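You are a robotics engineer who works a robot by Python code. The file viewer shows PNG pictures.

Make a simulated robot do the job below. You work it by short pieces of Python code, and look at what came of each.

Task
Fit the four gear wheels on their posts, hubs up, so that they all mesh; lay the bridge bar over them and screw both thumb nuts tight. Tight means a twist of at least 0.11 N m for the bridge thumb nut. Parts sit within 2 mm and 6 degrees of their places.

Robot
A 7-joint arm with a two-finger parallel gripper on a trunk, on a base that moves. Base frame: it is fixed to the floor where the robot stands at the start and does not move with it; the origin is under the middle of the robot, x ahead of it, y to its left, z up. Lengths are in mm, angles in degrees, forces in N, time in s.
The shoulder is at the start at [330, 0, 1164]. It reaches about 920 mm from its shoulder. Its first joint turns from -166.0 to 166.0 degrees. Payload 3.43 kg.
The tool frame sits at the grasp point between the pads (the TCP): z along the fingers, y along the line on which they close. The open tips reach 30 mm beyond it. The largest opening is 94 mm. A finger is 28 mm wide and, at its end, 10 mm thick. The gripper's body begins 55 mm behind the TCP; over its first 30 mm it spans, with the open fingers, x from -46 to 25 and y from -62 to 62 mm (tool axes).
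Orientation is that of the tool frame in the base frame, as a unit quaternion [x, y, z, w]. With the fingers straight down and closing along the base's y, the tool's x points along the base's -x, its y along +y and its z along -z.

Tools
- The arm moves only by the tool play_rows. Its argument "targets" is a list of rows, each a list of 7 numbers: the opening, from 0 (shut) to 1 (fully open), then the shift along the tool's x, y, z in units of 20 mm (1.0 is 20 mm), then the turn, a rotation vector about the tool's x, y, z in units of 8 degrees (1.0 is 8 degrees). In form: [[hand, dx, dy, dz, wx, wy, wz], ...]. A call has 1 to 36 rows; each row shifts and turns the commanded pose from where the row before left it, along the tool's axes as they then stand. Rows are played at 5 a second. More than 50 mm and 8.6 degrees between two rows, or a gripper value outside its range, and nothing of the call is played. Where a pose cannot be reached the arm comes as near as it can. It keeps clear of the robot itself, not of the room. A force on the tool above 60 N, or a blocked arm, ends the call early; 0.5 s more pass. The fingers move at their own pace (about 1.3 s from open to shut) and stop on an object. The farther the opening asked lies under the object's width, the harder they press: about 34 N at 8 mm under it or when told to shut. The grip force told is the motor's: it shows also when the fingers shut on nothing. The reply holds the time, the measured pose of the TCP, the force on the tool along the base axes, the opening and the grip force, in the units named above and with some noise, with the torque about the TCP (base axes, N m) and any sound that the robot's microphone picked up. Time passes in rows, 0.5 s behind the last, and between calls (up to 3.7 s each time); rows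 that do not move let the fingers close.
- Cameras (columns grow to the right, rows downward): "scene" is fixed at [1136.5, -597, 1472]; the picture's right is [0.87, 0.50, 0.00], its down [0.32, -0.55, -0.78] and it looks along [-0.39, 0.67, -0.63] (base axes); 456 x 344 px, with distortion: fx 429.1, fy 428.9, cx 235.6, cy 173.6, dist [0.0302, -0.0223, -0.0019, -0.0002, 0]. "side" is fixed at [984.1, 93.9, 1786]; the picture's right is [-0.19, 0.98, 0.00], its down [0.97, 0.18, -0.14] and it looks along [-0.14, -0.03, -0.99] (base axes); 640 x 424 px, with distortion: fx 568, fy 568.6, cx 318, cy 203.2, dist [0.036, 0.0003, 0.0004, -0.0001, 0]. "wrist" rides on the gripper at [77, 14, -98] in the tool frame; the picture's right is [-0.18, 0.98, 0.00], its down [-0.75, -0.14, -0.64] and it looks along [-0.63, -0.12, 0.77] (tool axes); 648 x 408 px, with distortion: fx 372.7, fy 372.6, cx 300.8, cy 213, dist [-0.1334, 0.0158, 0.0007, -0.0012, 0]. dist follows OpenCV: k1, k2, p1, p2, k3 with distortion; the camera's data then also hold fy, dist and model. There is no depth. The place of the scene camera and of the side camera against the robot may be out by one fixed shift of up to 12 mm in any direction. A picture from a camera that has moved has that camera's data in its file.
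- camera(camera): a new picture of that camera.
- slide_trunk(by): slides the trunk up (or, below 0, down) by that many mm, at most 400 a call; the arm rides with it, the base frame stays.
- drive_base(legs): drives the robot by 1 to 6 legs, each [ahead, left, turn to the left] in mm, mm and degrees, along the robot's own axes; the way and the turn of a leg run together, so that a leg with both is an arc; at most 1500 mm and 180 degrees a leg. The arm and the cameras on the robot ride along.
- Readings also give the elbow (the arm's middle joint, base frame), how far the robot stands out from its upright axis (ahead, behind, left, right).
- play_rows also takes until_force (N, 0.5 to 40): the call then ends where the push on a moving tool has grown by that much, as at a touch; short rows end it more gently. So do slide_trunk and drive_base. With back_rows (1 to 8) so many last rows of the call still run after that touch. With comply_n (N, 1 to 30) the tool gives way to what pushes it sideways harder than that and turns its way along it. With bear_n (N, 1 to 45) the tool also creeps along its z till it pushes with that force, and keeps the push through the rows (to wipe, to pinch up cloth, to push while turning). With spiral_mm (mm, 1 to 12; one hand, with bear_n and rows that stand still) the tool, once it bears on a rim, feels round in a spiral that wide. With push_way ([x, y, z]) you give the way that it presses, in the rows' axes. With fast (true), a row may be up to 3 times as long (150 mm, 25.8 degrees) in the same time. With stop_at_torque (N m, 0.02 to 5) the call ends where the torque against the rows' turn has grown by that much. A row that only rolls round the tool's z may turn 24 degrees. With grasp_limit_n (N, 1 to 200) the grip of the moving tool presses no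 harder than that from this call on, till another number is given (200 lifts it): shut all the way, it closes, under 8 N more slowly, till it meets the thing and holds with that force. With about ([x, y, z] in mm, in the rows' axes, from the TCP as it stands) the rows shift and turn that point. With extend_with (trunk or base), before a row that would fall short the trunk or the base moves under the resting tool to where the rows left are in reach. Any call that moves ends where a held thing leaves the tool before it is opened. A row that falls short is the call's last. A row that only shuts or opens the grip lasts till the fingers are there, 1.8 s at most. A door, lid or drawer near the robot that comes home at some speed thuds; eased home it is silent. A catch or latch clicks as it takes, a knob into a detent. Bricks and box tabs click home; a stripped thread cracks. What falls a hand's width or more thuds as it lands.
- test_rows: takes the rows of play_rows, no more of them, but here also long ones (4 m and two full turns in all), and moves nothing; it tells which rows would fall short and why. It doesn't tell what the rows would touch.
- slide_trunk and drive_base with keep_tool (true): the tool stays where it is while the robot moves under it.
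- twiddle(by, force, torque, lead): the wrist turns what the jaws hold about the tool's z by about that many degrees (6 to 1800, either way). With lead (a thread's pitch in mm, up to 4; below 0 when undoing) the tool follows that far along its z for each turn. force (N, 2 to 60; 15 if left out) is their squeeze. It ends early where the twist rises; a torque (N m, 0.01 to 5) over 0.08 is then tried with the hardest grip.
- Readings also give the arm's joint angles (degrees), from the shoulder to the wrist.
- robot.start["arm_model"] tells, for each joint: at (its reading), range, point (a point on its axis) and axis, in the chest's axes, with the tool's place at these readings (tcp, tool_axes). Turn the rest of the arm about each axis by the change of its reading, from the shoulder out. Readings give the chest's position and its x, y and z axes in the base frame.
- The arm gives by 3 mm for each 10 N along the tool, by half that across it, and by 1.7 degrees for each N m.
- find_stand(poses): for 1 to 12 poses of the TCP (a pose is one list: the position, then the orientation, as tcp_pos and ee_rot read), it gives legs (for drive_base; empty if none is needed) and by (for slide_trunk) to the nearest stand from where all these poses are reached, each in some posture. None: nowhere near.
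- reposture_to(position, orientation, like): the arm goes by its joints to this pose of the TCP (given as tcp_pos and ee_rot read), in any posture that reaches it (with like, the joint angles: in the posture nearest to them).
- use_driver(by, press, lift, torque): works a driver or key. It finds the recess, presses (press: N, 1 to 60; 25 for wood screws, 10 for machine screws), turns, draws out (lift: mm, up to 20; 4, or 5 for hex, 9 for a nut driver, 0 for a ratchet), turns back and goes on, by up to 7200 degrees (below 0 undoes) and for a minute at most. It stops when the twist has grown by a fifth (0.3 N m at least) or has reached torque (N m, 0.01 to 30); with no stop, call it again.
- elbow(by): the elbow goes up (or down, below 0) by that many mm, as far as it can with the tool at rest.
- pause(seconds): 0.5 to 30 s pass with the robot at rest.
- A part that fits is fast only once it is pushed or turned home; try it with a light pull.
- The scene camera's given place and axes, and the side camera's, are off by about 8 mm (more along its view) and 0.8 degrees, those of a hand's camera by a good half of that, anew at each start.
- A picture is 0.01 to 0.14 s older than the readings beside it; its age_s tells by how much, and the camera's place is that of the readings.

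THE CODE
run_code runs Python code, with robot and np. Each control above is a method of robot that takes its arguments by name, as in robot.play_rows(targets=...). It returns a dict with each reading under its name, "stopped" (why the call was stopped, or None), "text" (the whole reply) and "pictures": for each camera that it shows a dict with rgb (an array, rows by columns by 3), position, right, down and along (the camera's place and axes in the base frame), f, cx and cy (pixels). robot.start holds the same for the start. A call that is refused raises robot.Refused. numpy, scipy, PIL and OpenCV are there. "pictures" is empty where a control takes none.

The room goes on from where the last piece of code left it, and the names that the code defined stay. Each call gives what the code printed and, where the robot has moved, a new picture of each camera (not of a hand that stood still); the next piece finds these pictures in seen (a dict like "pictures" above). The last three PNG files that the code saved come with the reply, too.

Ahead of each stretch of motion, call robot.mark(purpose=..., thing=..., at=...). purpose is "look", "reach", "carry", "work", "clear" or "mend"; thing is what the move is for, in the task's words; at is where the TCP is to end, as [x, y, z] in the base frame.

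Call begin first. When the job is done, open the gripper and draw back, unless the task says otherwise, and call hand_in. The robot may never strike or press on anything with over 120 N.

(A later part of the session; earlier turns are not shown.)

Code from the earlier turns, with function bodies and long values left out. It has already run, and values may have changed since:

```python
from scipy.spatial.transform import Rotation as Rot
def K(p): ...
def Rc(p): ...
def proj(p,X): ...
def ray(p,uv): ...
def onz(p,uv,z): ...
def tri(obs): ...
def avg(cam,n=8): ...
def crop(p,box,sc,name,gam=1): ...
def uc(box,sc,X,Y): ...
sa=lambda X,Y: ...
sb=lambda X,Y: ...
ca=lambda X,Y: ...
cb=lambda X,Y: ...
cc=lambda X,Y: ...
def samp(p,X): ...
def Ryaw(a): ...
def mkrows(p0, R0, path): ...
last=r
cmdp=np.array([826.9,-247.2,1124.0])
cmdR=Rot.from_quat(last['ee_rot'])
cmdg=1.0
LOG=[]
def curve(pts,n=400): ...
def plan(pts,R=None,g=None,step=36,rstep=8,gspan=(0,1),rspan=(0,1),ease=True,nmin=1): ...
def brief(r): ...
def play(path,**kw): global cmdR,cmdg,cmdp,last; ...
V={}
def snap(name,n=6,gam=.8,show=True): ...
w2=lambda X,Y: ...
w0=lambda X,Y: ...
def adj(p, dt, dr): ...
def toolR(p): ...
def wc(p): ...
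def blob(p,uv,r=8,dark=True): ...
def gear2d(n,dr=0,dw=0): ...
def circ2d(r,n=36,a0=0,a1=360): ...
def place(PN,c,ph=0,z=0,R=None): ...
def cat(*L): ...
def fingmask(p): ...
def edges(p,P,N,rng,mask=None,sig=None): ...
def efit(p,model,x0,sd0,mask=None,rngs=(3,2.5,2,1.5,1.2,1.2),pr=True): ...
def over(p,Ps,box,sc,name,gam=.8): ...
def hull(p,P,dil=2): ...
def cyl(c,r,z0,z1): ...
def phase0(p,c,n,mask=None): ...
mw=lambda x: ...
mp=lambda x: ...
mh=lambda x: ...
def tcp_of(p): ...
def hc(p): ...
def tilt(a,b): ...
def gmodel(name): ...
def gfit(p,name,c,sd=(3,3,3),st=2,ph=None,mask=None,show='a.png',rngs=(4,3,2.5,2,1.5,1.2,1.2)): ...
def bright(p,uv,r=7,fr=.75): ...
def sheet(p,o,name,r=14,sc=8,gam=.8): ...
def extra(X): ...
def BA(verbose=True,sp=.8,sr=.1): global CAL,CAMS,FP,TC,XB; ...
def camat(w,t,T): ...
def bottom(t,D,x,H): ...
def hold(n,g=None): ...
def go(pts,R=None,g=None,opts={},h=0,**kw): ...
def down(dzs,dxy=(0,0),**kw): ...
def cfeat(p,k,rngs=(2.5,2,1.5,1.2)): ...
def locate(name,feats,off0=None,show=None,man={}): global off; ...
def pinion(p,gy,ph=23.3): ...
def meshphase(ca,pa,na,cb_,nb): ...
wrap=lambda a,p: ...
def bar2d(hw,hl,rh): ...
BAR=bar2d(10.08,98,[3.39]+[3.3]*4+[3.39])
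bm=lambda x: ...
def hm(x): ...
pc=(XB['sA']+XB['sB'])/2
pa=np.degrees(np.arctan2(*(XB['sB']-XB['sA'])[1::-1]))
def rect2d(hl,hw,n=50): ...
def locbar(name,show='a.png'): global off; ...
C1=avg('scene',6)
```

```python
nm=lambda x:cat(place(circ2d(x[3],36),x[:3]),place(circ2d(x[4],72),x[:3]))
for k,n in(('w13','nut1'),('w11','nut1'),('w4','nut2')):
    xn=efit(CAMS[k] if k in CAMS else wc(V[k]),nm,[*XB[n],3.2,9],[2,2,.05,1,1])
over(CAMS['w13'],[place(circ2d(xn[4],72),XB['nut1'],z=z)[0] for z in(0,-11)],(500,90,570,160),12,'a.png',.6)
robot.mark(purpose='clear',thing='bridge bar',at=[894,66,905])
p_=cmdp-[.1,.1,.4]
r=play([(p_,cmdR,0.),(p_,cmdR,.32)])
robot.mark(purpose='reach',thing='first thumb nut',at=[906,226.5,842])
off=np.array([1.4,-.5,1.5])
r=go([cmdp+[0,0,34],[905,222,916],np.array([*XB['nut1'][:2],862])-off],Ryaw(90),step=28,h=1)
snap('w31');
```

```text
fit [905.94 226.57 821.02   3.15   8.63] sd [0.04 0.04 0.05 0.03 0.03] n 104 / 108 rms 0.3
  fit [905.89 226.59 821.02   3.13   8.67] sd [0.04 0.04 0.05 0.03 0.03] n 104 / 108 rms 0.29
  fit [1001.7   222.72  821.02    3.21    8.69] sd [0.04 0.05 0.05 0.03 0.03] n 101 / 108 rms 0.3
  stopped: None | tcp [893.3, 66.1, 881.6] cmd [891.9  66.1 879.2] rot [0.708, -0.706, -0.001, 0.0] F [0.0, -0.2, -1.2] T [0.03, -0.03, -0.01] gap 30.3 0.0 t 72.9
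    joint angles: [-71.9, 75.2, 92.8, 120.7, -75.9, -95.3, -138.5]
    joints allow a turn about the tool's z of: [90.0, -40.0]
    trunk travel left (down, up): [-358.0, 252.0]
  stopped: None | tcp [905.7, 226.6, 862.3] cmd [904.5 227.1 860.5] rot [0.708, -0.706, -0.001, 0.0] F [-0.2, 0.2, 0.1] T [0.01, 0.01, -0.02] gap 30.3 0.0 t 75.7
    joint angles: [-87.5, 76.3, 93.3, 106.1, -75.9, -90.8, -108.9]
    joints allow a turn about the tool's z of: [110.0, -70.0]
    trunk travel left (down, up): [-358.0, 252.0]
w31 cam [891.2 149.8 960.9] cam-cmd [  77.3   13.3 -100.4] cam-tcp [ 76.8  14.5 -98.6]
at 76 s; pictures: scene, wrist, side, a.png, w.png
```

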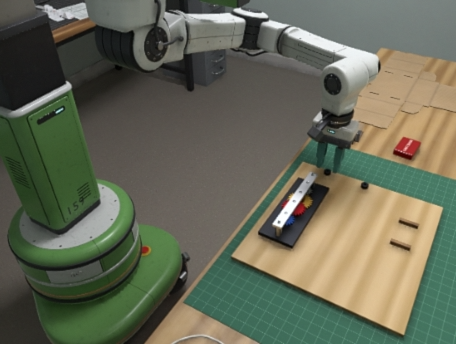

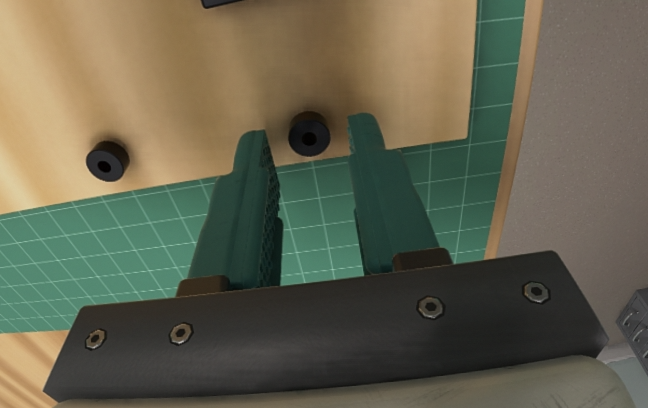

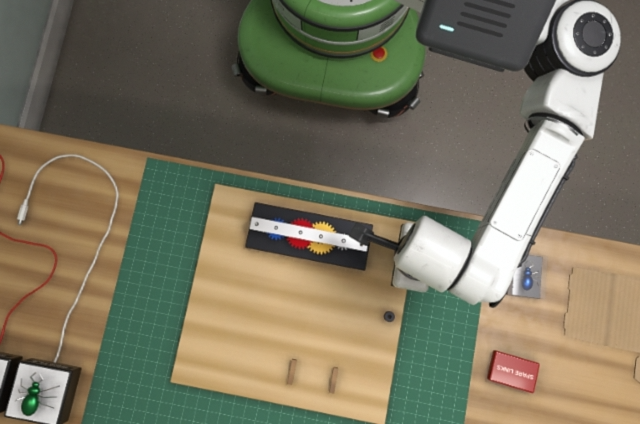

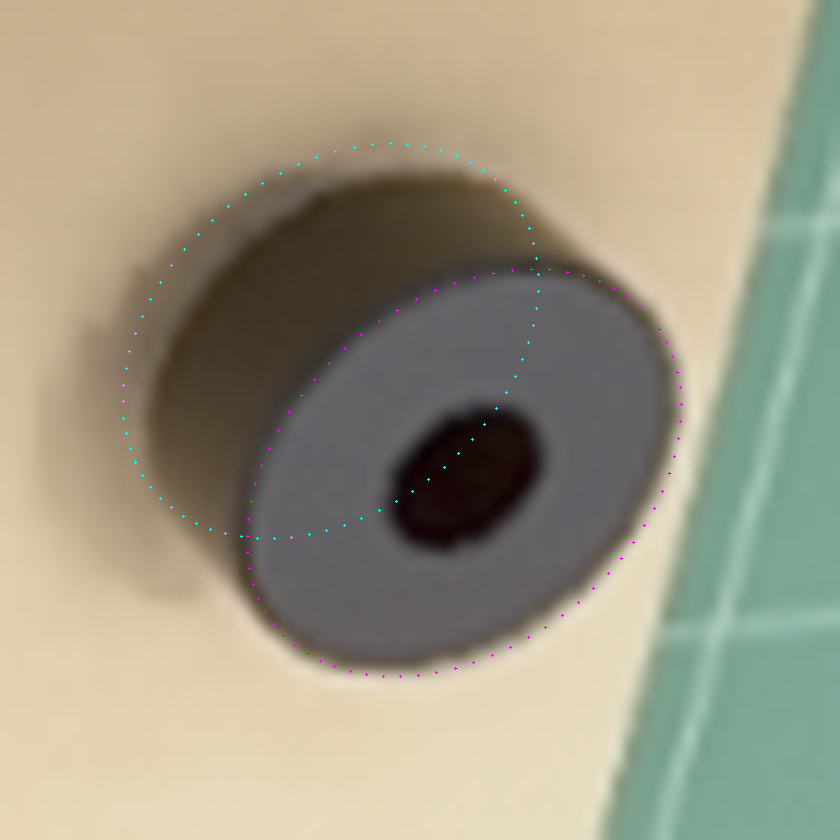

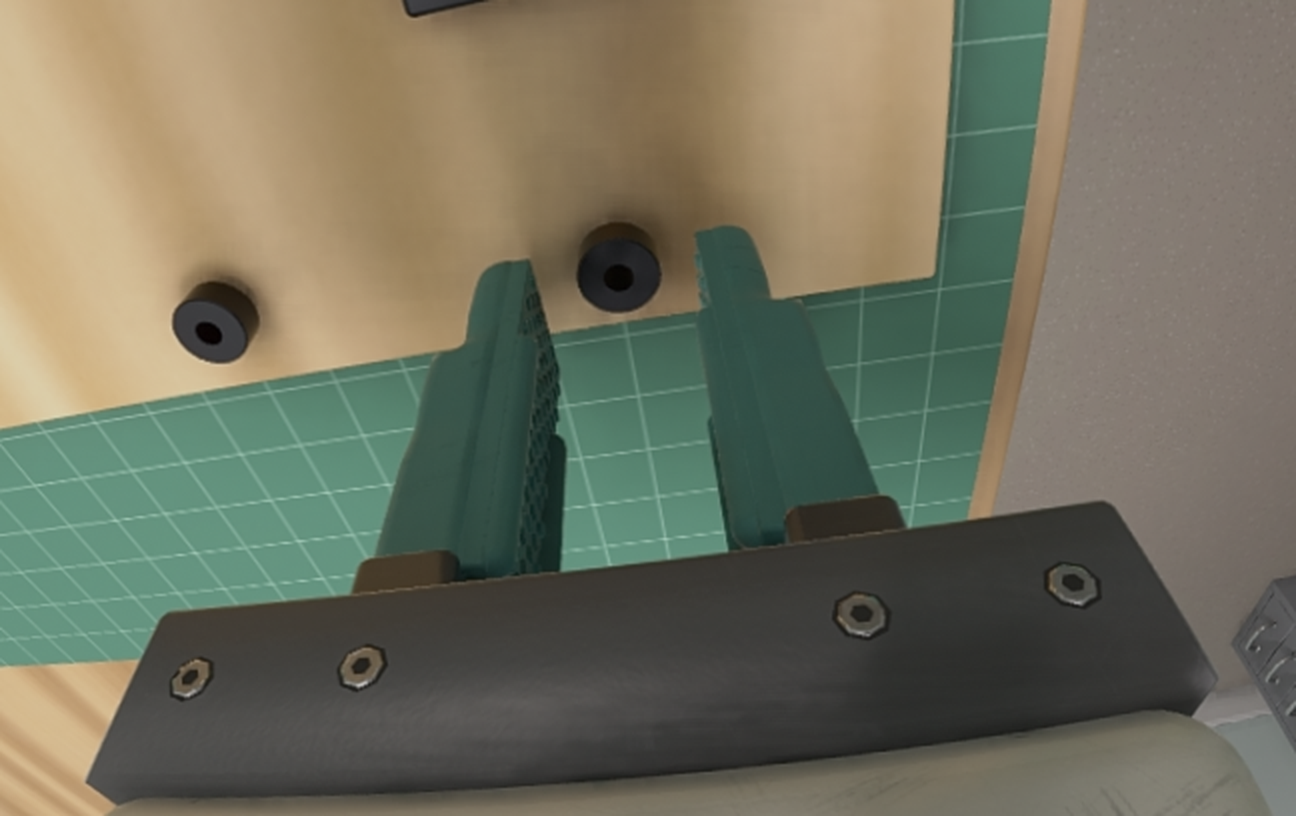

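```python
t,D=locate('w31',['nut1','nut2'],man={'plate11':w2(409,18)})
o_=(off+np.array([1.3,-.4,1.8]))/2
r=go([np.array([*XB['nut1'][:2],843.3])-D.apply([.3,-.3,0])-o_],step=10)
r=play(hold(1,0.))
snap('w32')
t,D=locate('w32',['nut2'],man={})
def nutfit(w,c,sdz=.1,show='a.png'):
    md=lambda x:cat(place(circ2d(3.15,36),x[:3]),place(circ2d(8.6,72),x[:3]))
    w=dict(hc(w));w['f32']=255*(w['f32']/255)**.6;w.pop('sp',None)
    x=efit(w,md,c,[2,2,sdz],fingmask(V[[k for k in V if V[k]['rgb'] is w['rgb']][0]]),rngs=(4,3,2,1.5,1.2))
    if show: over(w,[md(x)[0]],(270,115,355,200),10,show,1.01)
    return x
xn=nutfit(V['w32'],[0,0,XB['nut1'][2]-t[2]])
```

```text
w31 tcp [905.5  226.47 862.48] off [ 0.98 -0.61  1.98] rot [-0.04  0.42  0.24] res {'plate11': 0.12, 'nut1': 0.11, 'nut2': 0.14}
  stopped: None | tcp [905.4, 225.3, 842.6] cmd [904.5 226.8 841.4] rot [0.708, -0.706, -0.001, 0.0] F [-0.3, 0.9, 0.4] T [0.03, -0.02, -0.01] gap 30.3 0.0 t 76.8
    joint angles: [-87.4, 74.6, 94.8, 105.1, -73.9, -89.6, -108.3]
    joints allow a turn about the tool's z of: [120.0, -70.0]
    trunk travel left (down, up): [-358.0, 252.0]
  stopped: None | tcp [905.5, 225.4, 842.3] cmd [904.5 226.8 841.4] rot [0.708, -0.706, -0.001, 0.0] F [-1.1, 0.3, -0.5] T [0.03, -0.01, -0.03] gap 16.9 33.8 t 77.5
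    mean force: [-0.39, 0.04, 0.05]
    joint angles: [-87.4, 74.5, 94.8, 105.0, -73.9, -89.6, -108.3]
    joints allow a turn about the tool's z of: [120.0, -70.0]
    trunk travel left (down, up): [-358.0, 252.0]
w32 cam [892.9 148.9 941.7] cam-cmd [  77.9   11.6 -100.3] cam-tcp [ 76.5  12.6 -99.4]
w32 tcp [905.87 225.84 843.31] off [ 1.38 -0.94  1.9 ] rot [-0.01  0.31  0.14] res {'nut2': 0.0}
  fit [  0.92  -0.18 -22.26] sd [0.07 0.04 0.1 ] n 68 / 108 rms 0.19
at 78 s; pictures: scene, wrist, side, w.png, a.png
```

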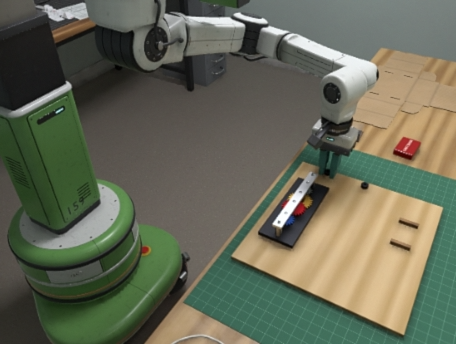

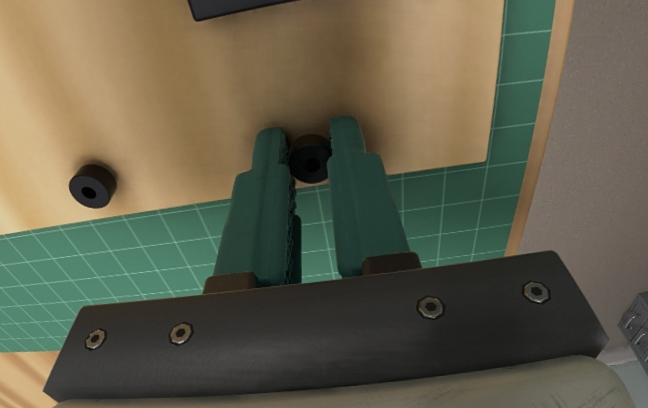

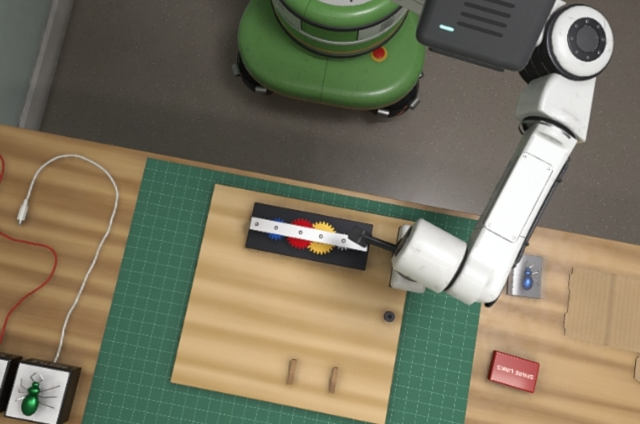

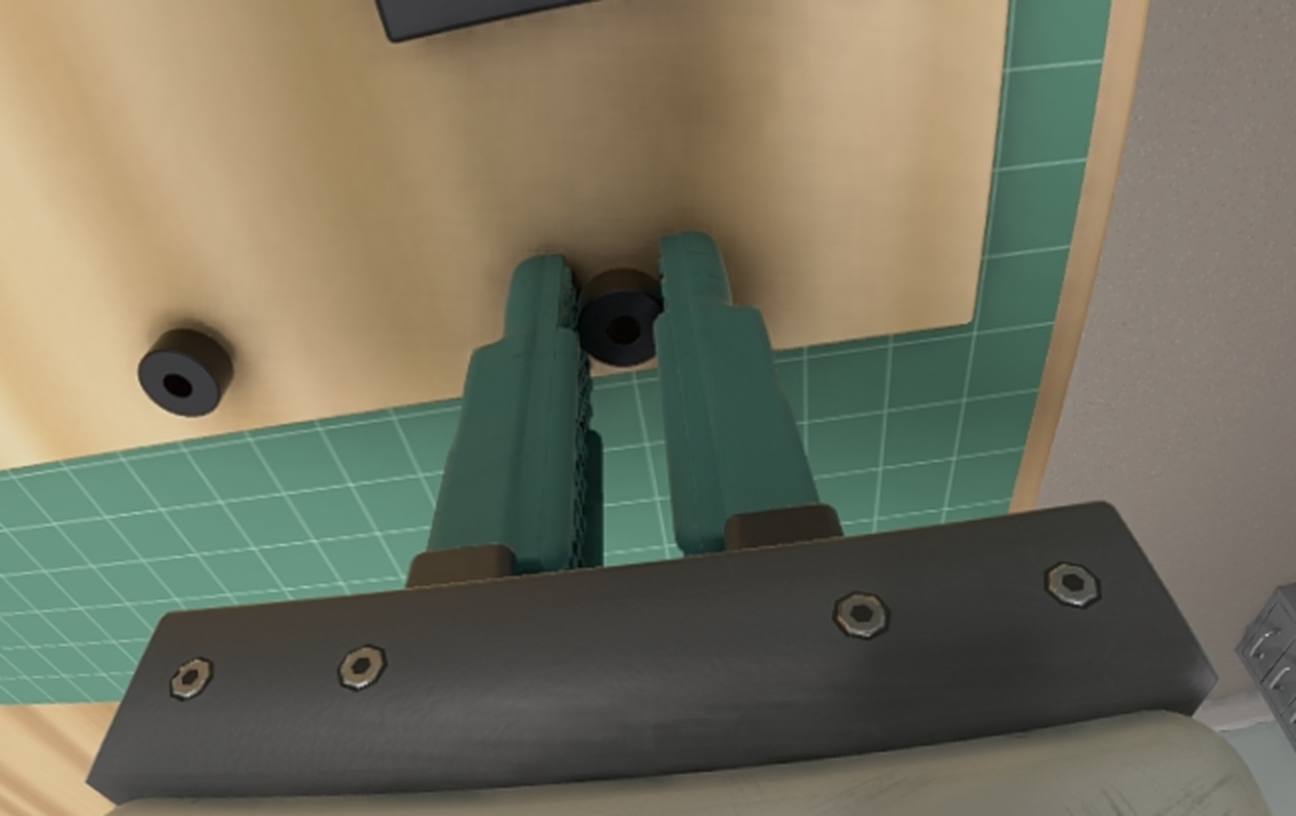

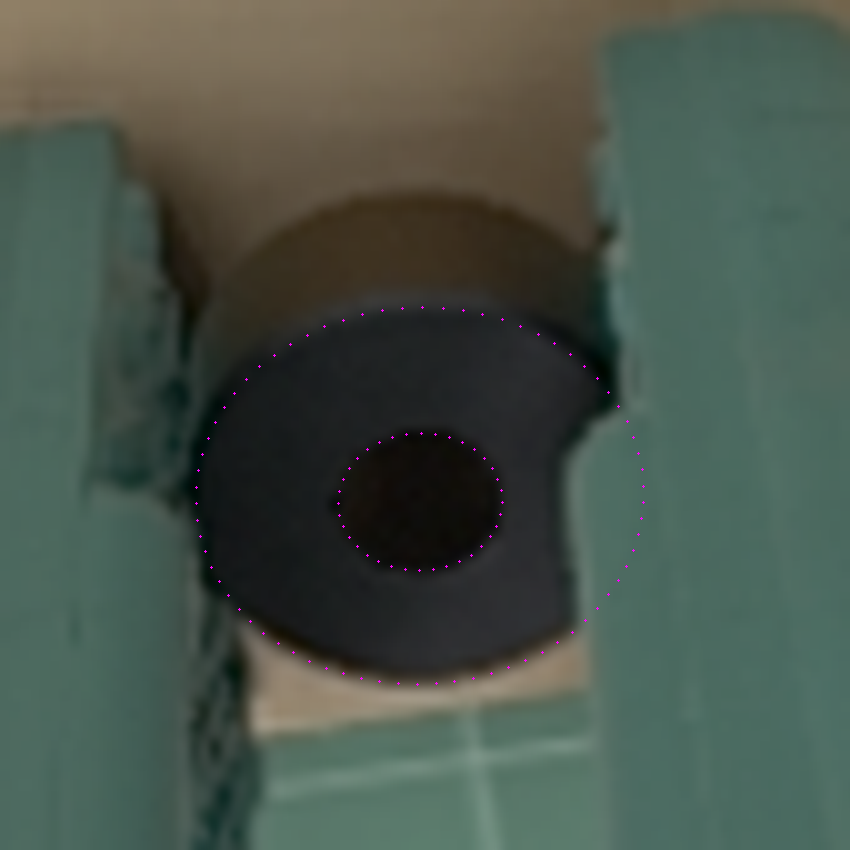

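```python
XB['bc']=onz(CAMS['w31'],w2(935,275),809.8)[0]
t,D=locate('w32',['nut2'],man={'plate11':w2(392,43),'bc':w2(972,322)})
xn=nutfit(V['w32'],[.9,0,XB['nut1'][2]-t[2]],show=None)
robot.mark(purpose='carry',thing='first thumb nut',at=[893.5,152,894])
off=np.array([1.2,-.6,1.5]);Dz=Rot.from_euler('z',90,degrees=True)
tg=XB['sB']+[0,0,11+4.5]-Dz.apply(xn)-off
r=go([cmdp+[0,0,66],[893,156,912],tg],step=24,h=2)
snap('w33')
crop(V['w33'],(250,30,380,200),7,'a.png',.7);
```

```text
w32 tcp [906.87 226.12 842.64] off [ 2.39 -0.65  1.23] rot [-0.12  0.55  0.43] res {'plate11': 0.19, 'bc': 0.12, 'nut2': 0.15}
  fit [  0.5   -0.13 -21.62] sd [0.07 0.04 0.1 ] n 68 / 108 rms 0.18
  stopped: None | tcp [892.0, 152.6, 899.6] cmd [892.3 152.9 897.4] rot [0.708, -0.706, -0.001, 0.0] F [0.2, -0.3, 0.1] T [-0.02, -0.03, 0.01] gap 16.9 33.6 t 79.8
    mean force: [-0.19, 0.01, -0.43]
    joint angles: [-82.7, 77.3, 90.3, 116.4, -78.5, -95.4, -123.2]
    joints allow a turn about the tool's z of: [70.0, -50.0]
    trunk travel left (down, up): [-358.0, 252.0]
w33 cam [879.1  76.  999. ] cam-cmd [  76.9   13.2 -101.6] cam-tcp [ 76.6  12.9 -99.4]
at 80 s; pictures: scene, wrist, side, w.png, a.png
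```

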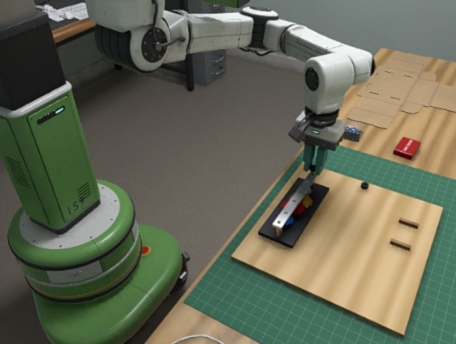

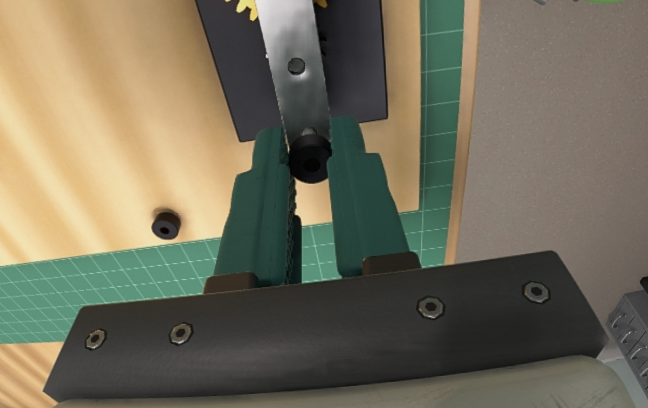

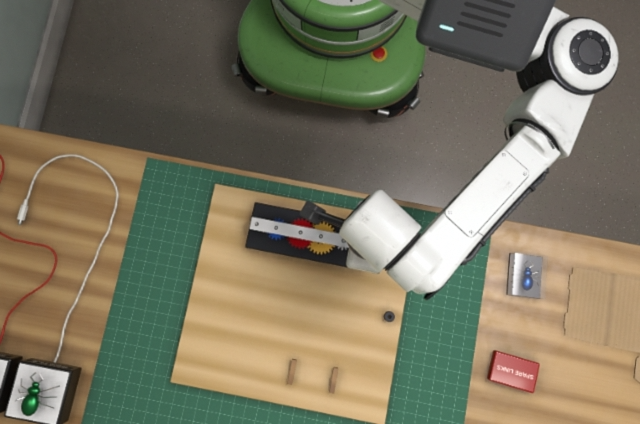

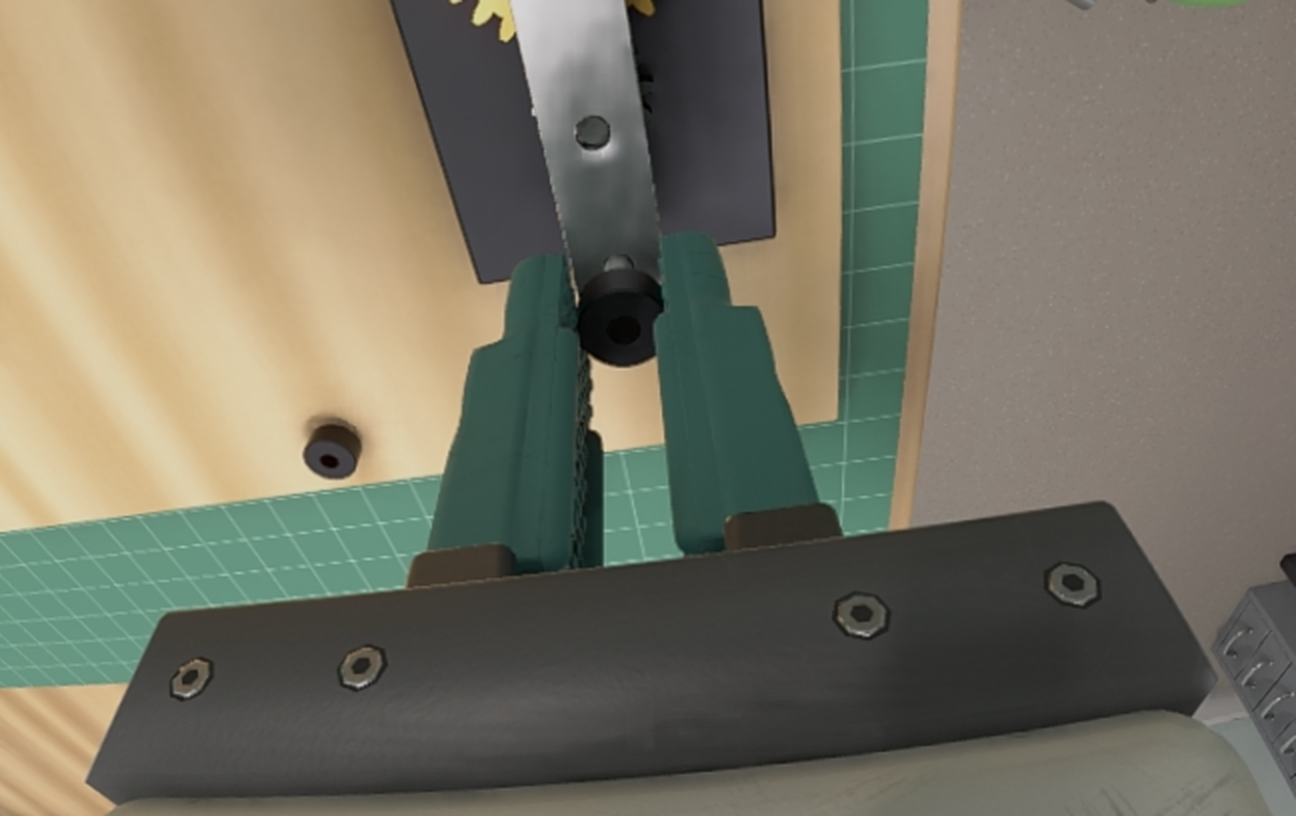

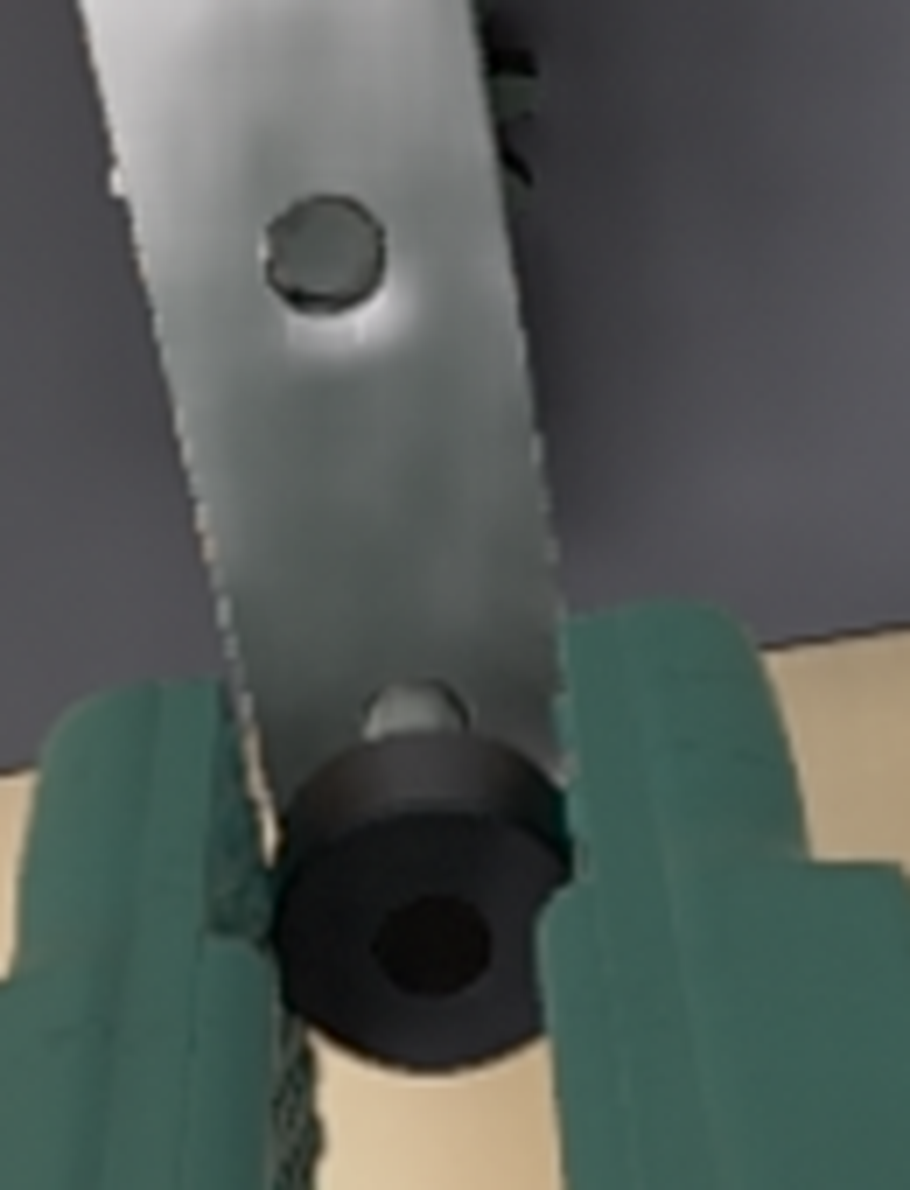

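```python
xn=np.array([.72,-.16,-22.0])
def locnut(name,stud,nut2=True,show='a.png',box=(140,0,440,260)):
    global off
    w=V[name];T0=Rot.from_matrix(toolR(w));T0=Rot.concatenate([T0,w['cmdR']]).mean();t0=(tcp_of(wc(w))[0]+w['tcp']+w['cmdp']+off)/3
    m=fingmask(w)|hull(hc(w),cyl(xn,9,-9,0),2);p0=camat(w,t0,T0)
    def md(x):
        L=[place(BAR,[pc[0]+x[6],pc[1]+x[7],854.2],pa),place(rect2d(103.6,39.72,70),[*pc[:2],821.8],pa)]
        if nut2:L+=[place(circ2d(3.15,24),XB['nut2']),place(circ2d(8.65,36),XB['nut2'])]
        P,N=cat(*L);Ri=Rot.from_rotvec(np.radians(x[3:6])).inv();return Ri.apply(P-t0-x[:3])+t0,Ri.apply(N)
    x=efit(p0,md,np.zeros(8),[2,2,1,.1,.1,.2,.15,.15],m,rngs=(4,3,3,2,1.5,1.2,1.2))
    if show: over(p0,[md(x)[0]],box,4,show)
    t=t0+x[:3];T=Rot.from_rotvec(np.radians(x[3:6]))*T0;CAMS[name]=camat(w,t,T);off=t-w['cmdp'];D=T*Ryaw(0).inv()
    e=t+D.apply(xn-[0,0,11])-XB[stud];print('tcp',t.round(2),'off',off.round(2),'rot',np.degrees((T*w['cmdR'].inv()).as_rotvec()).round(2),'e',e.round(2));return e
e=locnut('w33','sB')
print(onz(CAMS['w33'],uc((250,30),7,328,254),854.17),XB['p4'])
```

```text
fit [ 0.23  0.62 -0.96 -0.09  0.06  0.05 -0.23 -0.02] sd [0.11 0.16 0.11 0.09 0.08 0.03 0.07 0.1 ] n 181 / 620 rms 0.27
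tcp [892.91 153.3  898.89] off [0.64 0.36 1.45] rot [-0.08  0.15  0.14] e [-0.62  1.13  4.07]
[[893.23605487 122.8571436  854.17      ]] [893.65960361 123.00093581 854.16418763]
at 80 s; pictures: a.png
```

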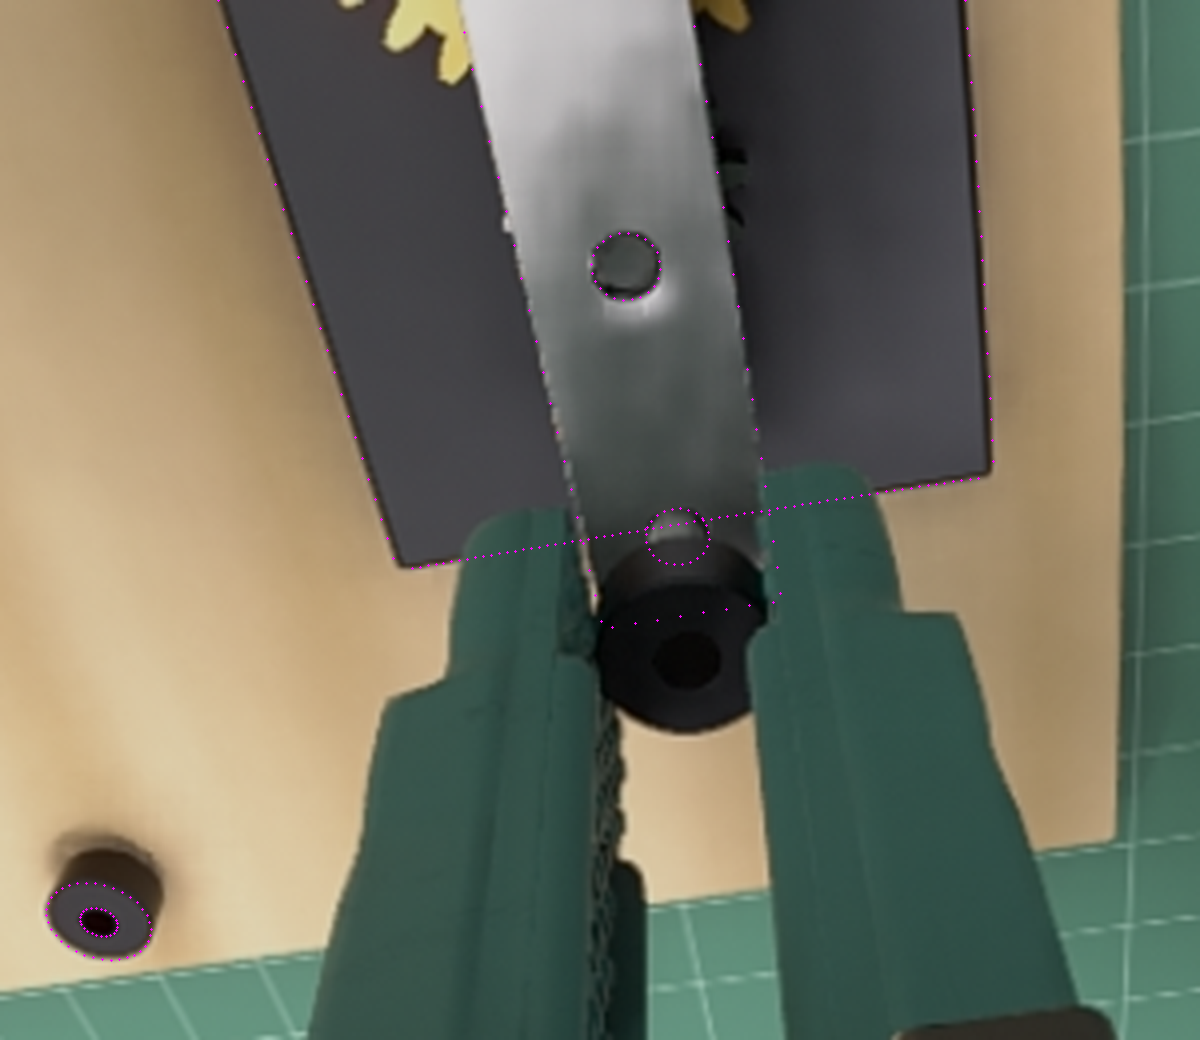

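```python
r=go([cmdp+[0,-.3,-3.1]],nmin=3)
snap('w34',show=False)
e=locnut('w34','sB',show=None);e[0]+=.2
if np.linalg.norm(e[:2])<1.2:
    r=down([.4,.6]+[.8]*8,dxy=-e[:2]*.85,until_force=4)
    snap('w35',show=False);e=locnut('w35','sB')
```

```text
stopped: None | tcp [894.1, 151.2, 895.3] cmd [892.3 152.6 894.3] rot [0.708, -0.706, -0.001, 0.0] F [0.2, 0.4, -0.3] T [0.04, 0.0, 0.03] gap 16.9 34.3 t 80.7
    joint angles: [-82.6, 77.0, 90.7, 116.1, -78.0, -95.2, -123.1]
    joints allow a turn about the tool's z of: [70.0, -50.0]
    trunk travel left (down, up): [-358.0, 252.0]
w34 cam [879.1  75.9 994.7] cam-cmd [  76.7   13.2 -100.4] cam-tcp [ 75.3  15.  -99.4]
  fit [ 0.71  0.3  -0.71 -0.12  0.05  0.08 -0.21 -0.25] sd [0.12 0.19 0.11 0.11 0.08 0.03 0.08 0.13] n 173 / 620 rms 0.25
tcp [893.9  152.66 895.19] off [1.64 0.01 0.85] rot [-0.14  0.16  0.15] e [0.38 0.45 0.37]
  stopped: stopped in row 7: the force on the tool changed by as much as was asked; the commanded pose now lies on the row's line, as far along as the tool got | tcp [892.2, 152.2, 891.7] cmd [891.8 152.3 886.9] rot [0.708, -0.706, -0.002, 0.001] F [-0.8, 0.4, 0.4] T [0.04, 0.04, 0.02] gap 16.9 33.8 t 82.6
    joint angles: [-82.6, 76.6, 91.1, 116.1, -77.6, -95.1, -123.2]
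    joints allow a turn about the tool's z of: [80.0, -50.0]
    trunk travel left (down, up): [-359.0, 251.0]
    stopped in row 7: the force on the tool changed by as much as was asked; the commanded pose now lies on the row's line, as far along as the tool got
w35 cam [879.9  75.1 990.8] cam-cmd [  77.2   11.9 -103.9] cam-tcp [ 77.1  12.3 -99.1]
  fit [ 0.5  -0.2   0.79 -0.17  0.05  0.09 -0.21 -0.3 ] sd [0.12 0.2  0.1  0.11 0.09 0.03 0.08 0.14] n 172 / 620 rms 0.24
tcp [893.46 152.04 891.56] off [ 1.68 -0.22  4.62] rot [-0.13  0.19  0.16] e [-0.09 -0.16 -3.26]
at 83 s; pictures: scene, wrist, side, a.png
```

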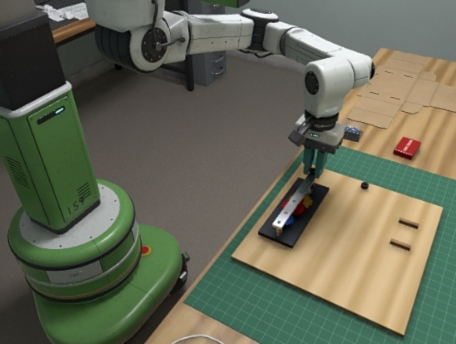

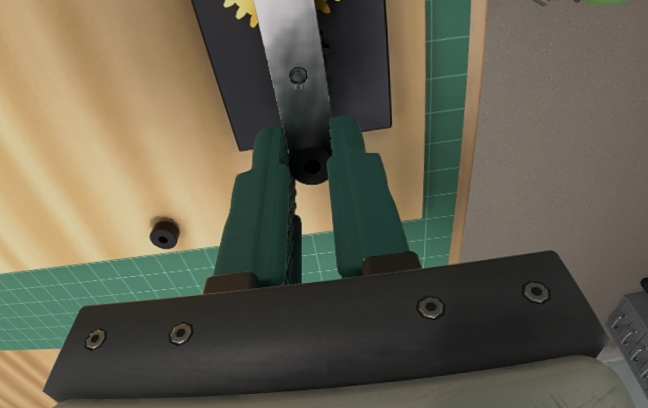

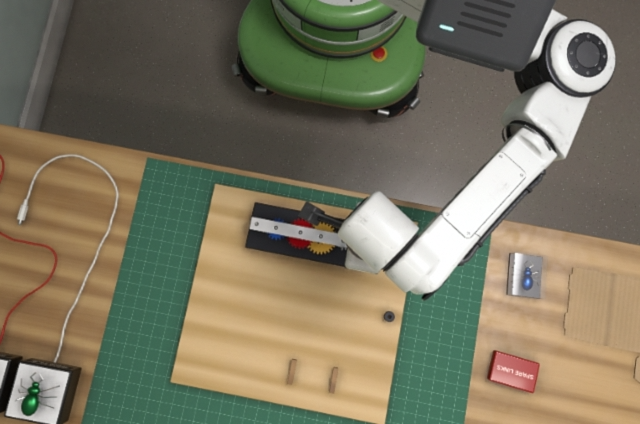

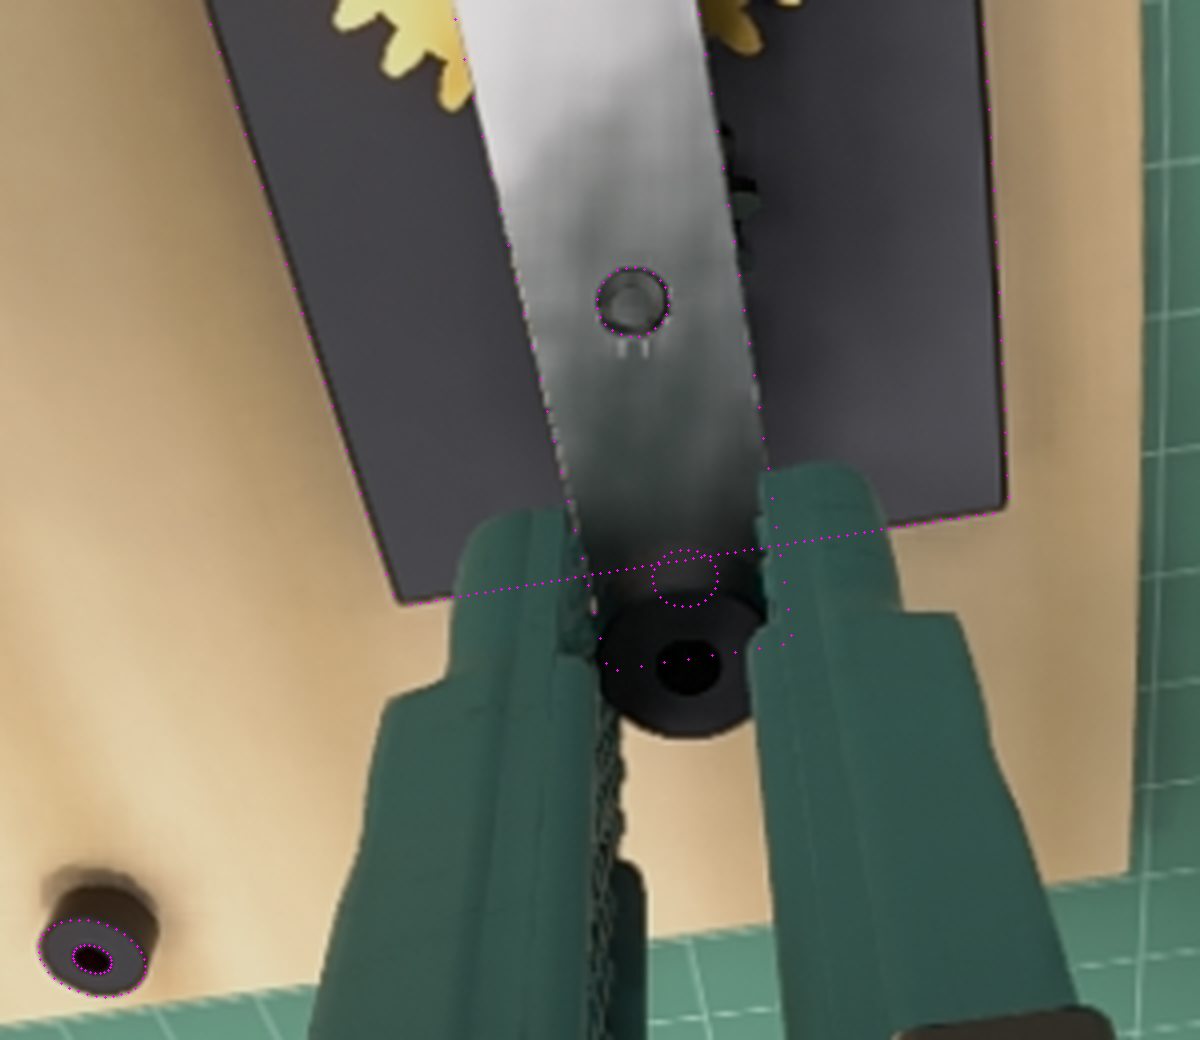

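```python
def nutz(name,stud,z0,show='b.png'):
    p=dict(CAMS[name]);p['f32']=255*(p['f32']/255)**.6;p.pop('sp',None)
    md=lambda x:cat(place(circ2d(3.15,36),x[:3]),place(circ2d(8.6,72),x[:3]))
    x=efit(p,md,[*XB[stud][:2],z0],[.1,.1,5],fingmask(V[name]),rngs=(5,4,3,2,1.5,1.2))
    uv=proj(p,x)[0].astype(int)
    if show: over(p,[md(x)[0]],(uv[0]-42,uv[1]-48,uv[0]+42,uv[1]+36),9,show,1.01)
    return x
nutz('w35','sB',870.5,None)
robot.mark(purpose='work',thing='first thumb nut',at=[893.5,152,887])
def sync(r):
    global cmdp,cmdR,cmdg,last
    last=r;cmdR=Rot.from_quat(r['ee_rot']);cmdp=np.array(r['tcp_pos']);cmdg=r['finger_gap']/94;brief(r)
r=robot.twiddle(by=360,force=15,torque=.07,lead=1.0);sync(r)
print('yaw',np.degrees((cmdR*Ryaw(0).inv()).as_rotvec()))
snap('w36');off=np.zeros(3)
e=locnut('w36','sB');nutz('w36','sB',869.7)
```

```text
fit [893.53 152.9  870.39] sd [0.04 0.11 0.18] n 65 / 108 rms 0.15
  stopped: None | tcp [894.2, 150.9, 891.1] cmd [894.2 150.9 891.1] rot [-0.262, 0.965, -0.006, 0.001] F [0.0, 0.4, -0.3] T [0.05, -0.02, -0.01] gap 28.1 0.1 t 111.0
    mean force: [-1.32, 1.03, 1.13]
    joint angles: [-82.5, 60.6, 79.2, 116.7, -67.4, -111.1, -57.4]
    trunk travel left (down, up): [-359.0, 251.0]
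    fingers rolled: 360.0
    strokes: 6
yaw [-0.69570678 -0.11595113 30.37919607]
w36 cam [820.7 126.4 989.6] cam-cmd [ 75.9  14.8 -98.6] cam-tcp [ 75.9  14.8 -98.6]
  fit [-0.33  0.66 -1.36 -0.04 -0.07 -0.1   0.04 -0.1 ] sd [0.09 0.11 0.12 0.07 0.08 0.04 0.08 0.08] n 247 / 620 rms 0.2
tcp [893.93 152.06 889.88] off [-0.27  1.16 -1.22] rot [-0.    0.   -0.05] e [ 1.21 -0.93 -4.93]
  fit [893.59 152.8  869.65] sd [0.09 0.04 0.14] n 102 / 108 rms 0.39
at 111 s; pictures: scene, wrist, side, w.png, a.png, b.png
```

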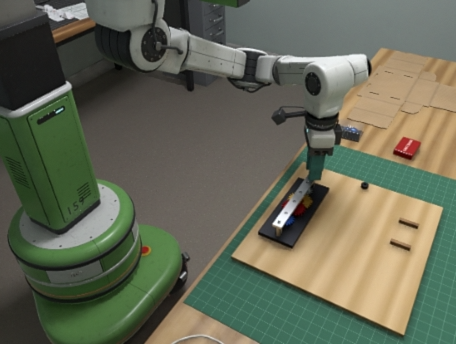

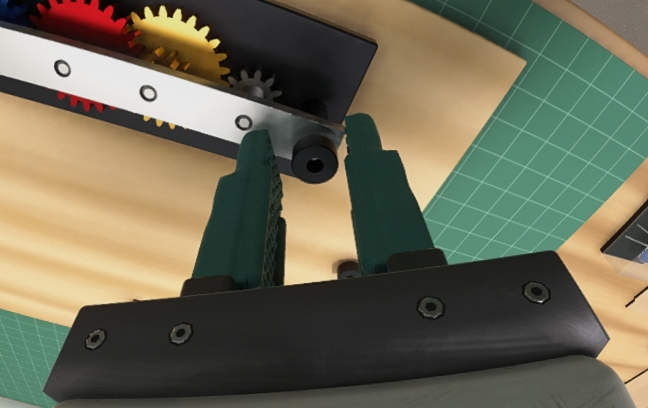

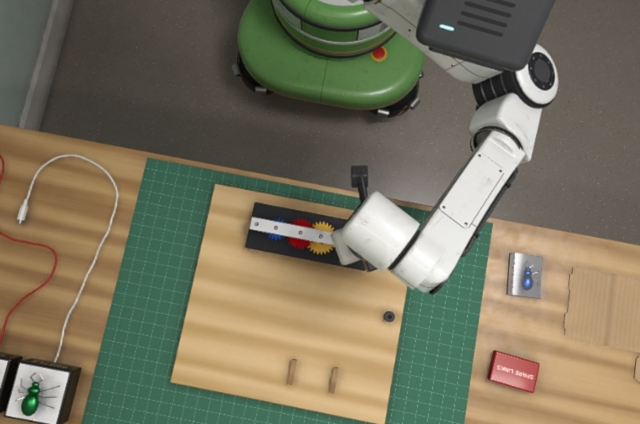

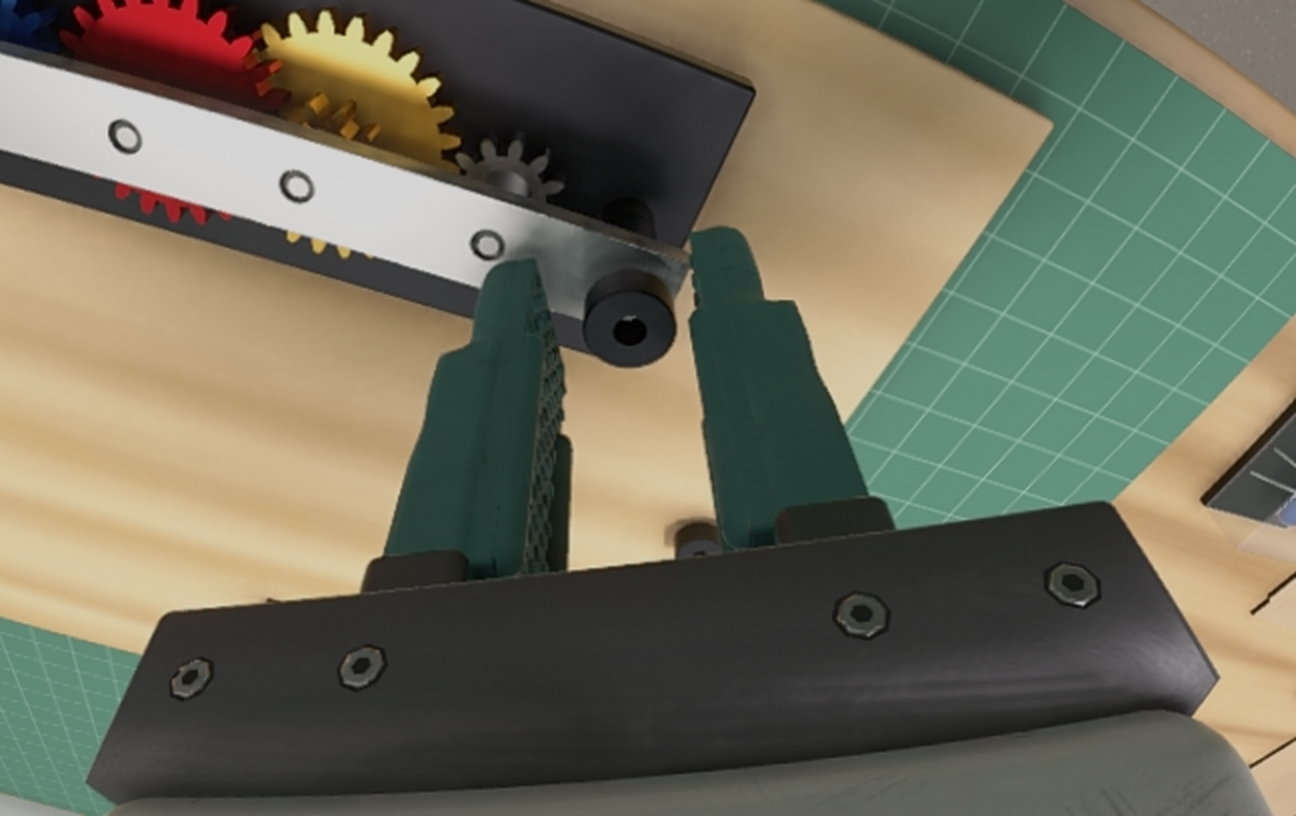

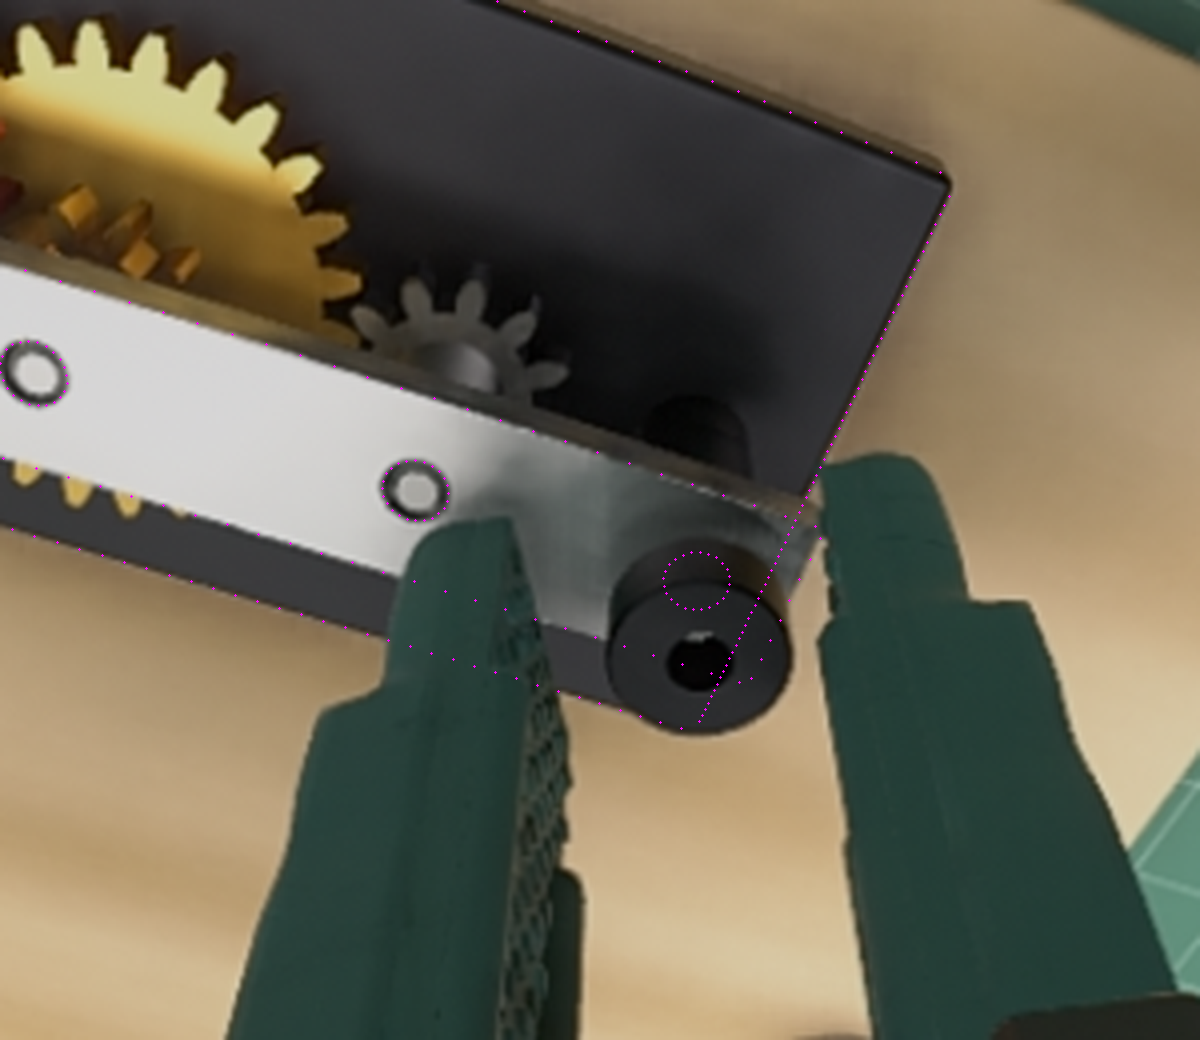

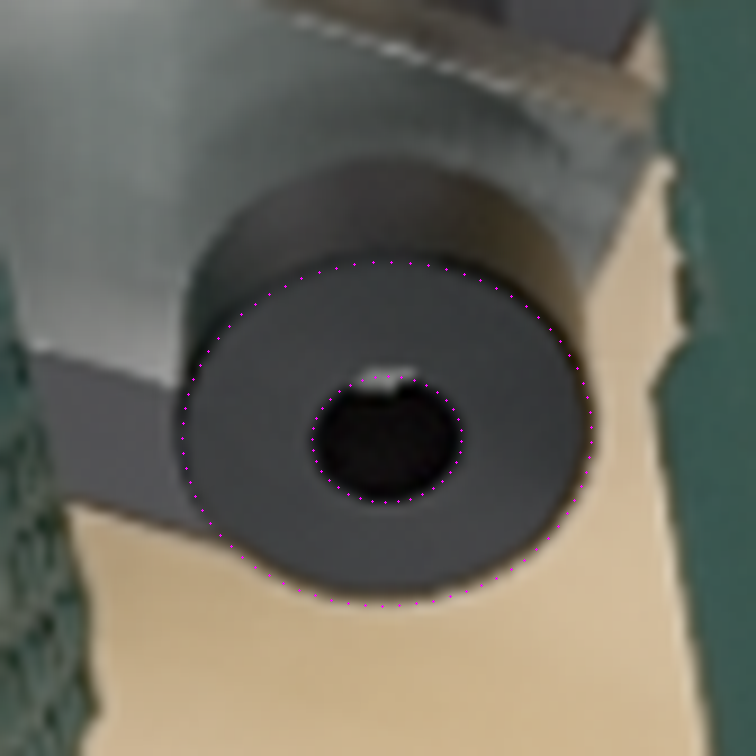

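```python
print(last['text']);print(LOG[-1][2]['elbow'])
for ys in ([90],[120],[-30],[-60],[110,-10,110,-10,110,-10],[110,-50,110,-50]):
    print(ys,robot.test_rows(targets=mkrows(cmdp,cmdR,[(cmdp,Ryaw(y),cmdg) for y in ys]))['text'])
am=robot.start['arm_model']
def fk(q):
    R=Rot.identity();t=np.zeros(3)
    for a,p,q0_,qi in zip(am['axis'],am['point'],am['at'],q):
        Ri=Rot.from_rotvec(np.radians(qi-q0_)*np.array(a)/np.linalg.norm(a));p=np.array(p)
        t=t+R.apply(p-Ri.apply(p));R=R*Ri
    return R.apply(am['tcp'])+t,R*Rot.from_matrix(np.array(am['tool_axes']).T)
for rr in (LOG[-3][2],LOG[-2][2],LOG[-1][2],last):
    p,R=fk(rr['joint angles']);print(p.round(1),np.degrees(R.apply([0,0,1])[:2]).round(2),np.degrees(Rot.from_quat(rr['ee_rot']).apply([0,0,1])[:2]).round(2))
```

```text
time_s: 111.0
tcp_pos: [894.2, 150.9, 891.1]
ee_rot: [-0.262, 0.965, -0.006, 0.001]
force: [0.0, 0.4, -0.3]
mean force: [-1.32, 1.03, 1.13]
wrist_torque: [0.05, -0.02, -0.01]
finger_gap: 28.1
gripper_force: 0.1
joint angles: [-82.5, 60.6, 79.2, 116.7, -67.4, -111.1, -57.4]
elbow: [628.1, 317.5, 990.0]
trunk travel left (down, up): [-359.0, 251.0]
robot x, y, heading: [219.3, -0.2, 0.3]
stands out: [755.0, 450.0, 402.0, 290.0]
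chest position: [550.5, 0.7, 1163.7]
chest axes: [[1.0, 0.0015, -0.0001], [-0.0015, 1.0, -0.0001], [0.0001, 0.0001, 1.0]]
fingers rolled: 360.0
strokes: 6
[633.4, 353.1, 1076.4]
[90] every row is in reach
[120] every row is in reach
[-30] every row is in reach
[-60] every row is in reach
[110, -10, 110, -10, 110, -10] every row is in reach
[110, -50, 110, -50] every row is in reach
[ 342.2  151.2 -263.2] [-0.05 -0.  ] [-0.08  0.08]
[ 343.2  151.3 -267.3] [-0.11  0.07] [-0.08  0.08]
[ 342.4  150.1 -271.3] [-0.24  0.  ] [-0.24  0.08]
[ 343.4  149.1 -273.3] [ 0.15 -0.6 ] [ 0.29 -0.63]
at 111 s; pictures: scene, wrist, side
```

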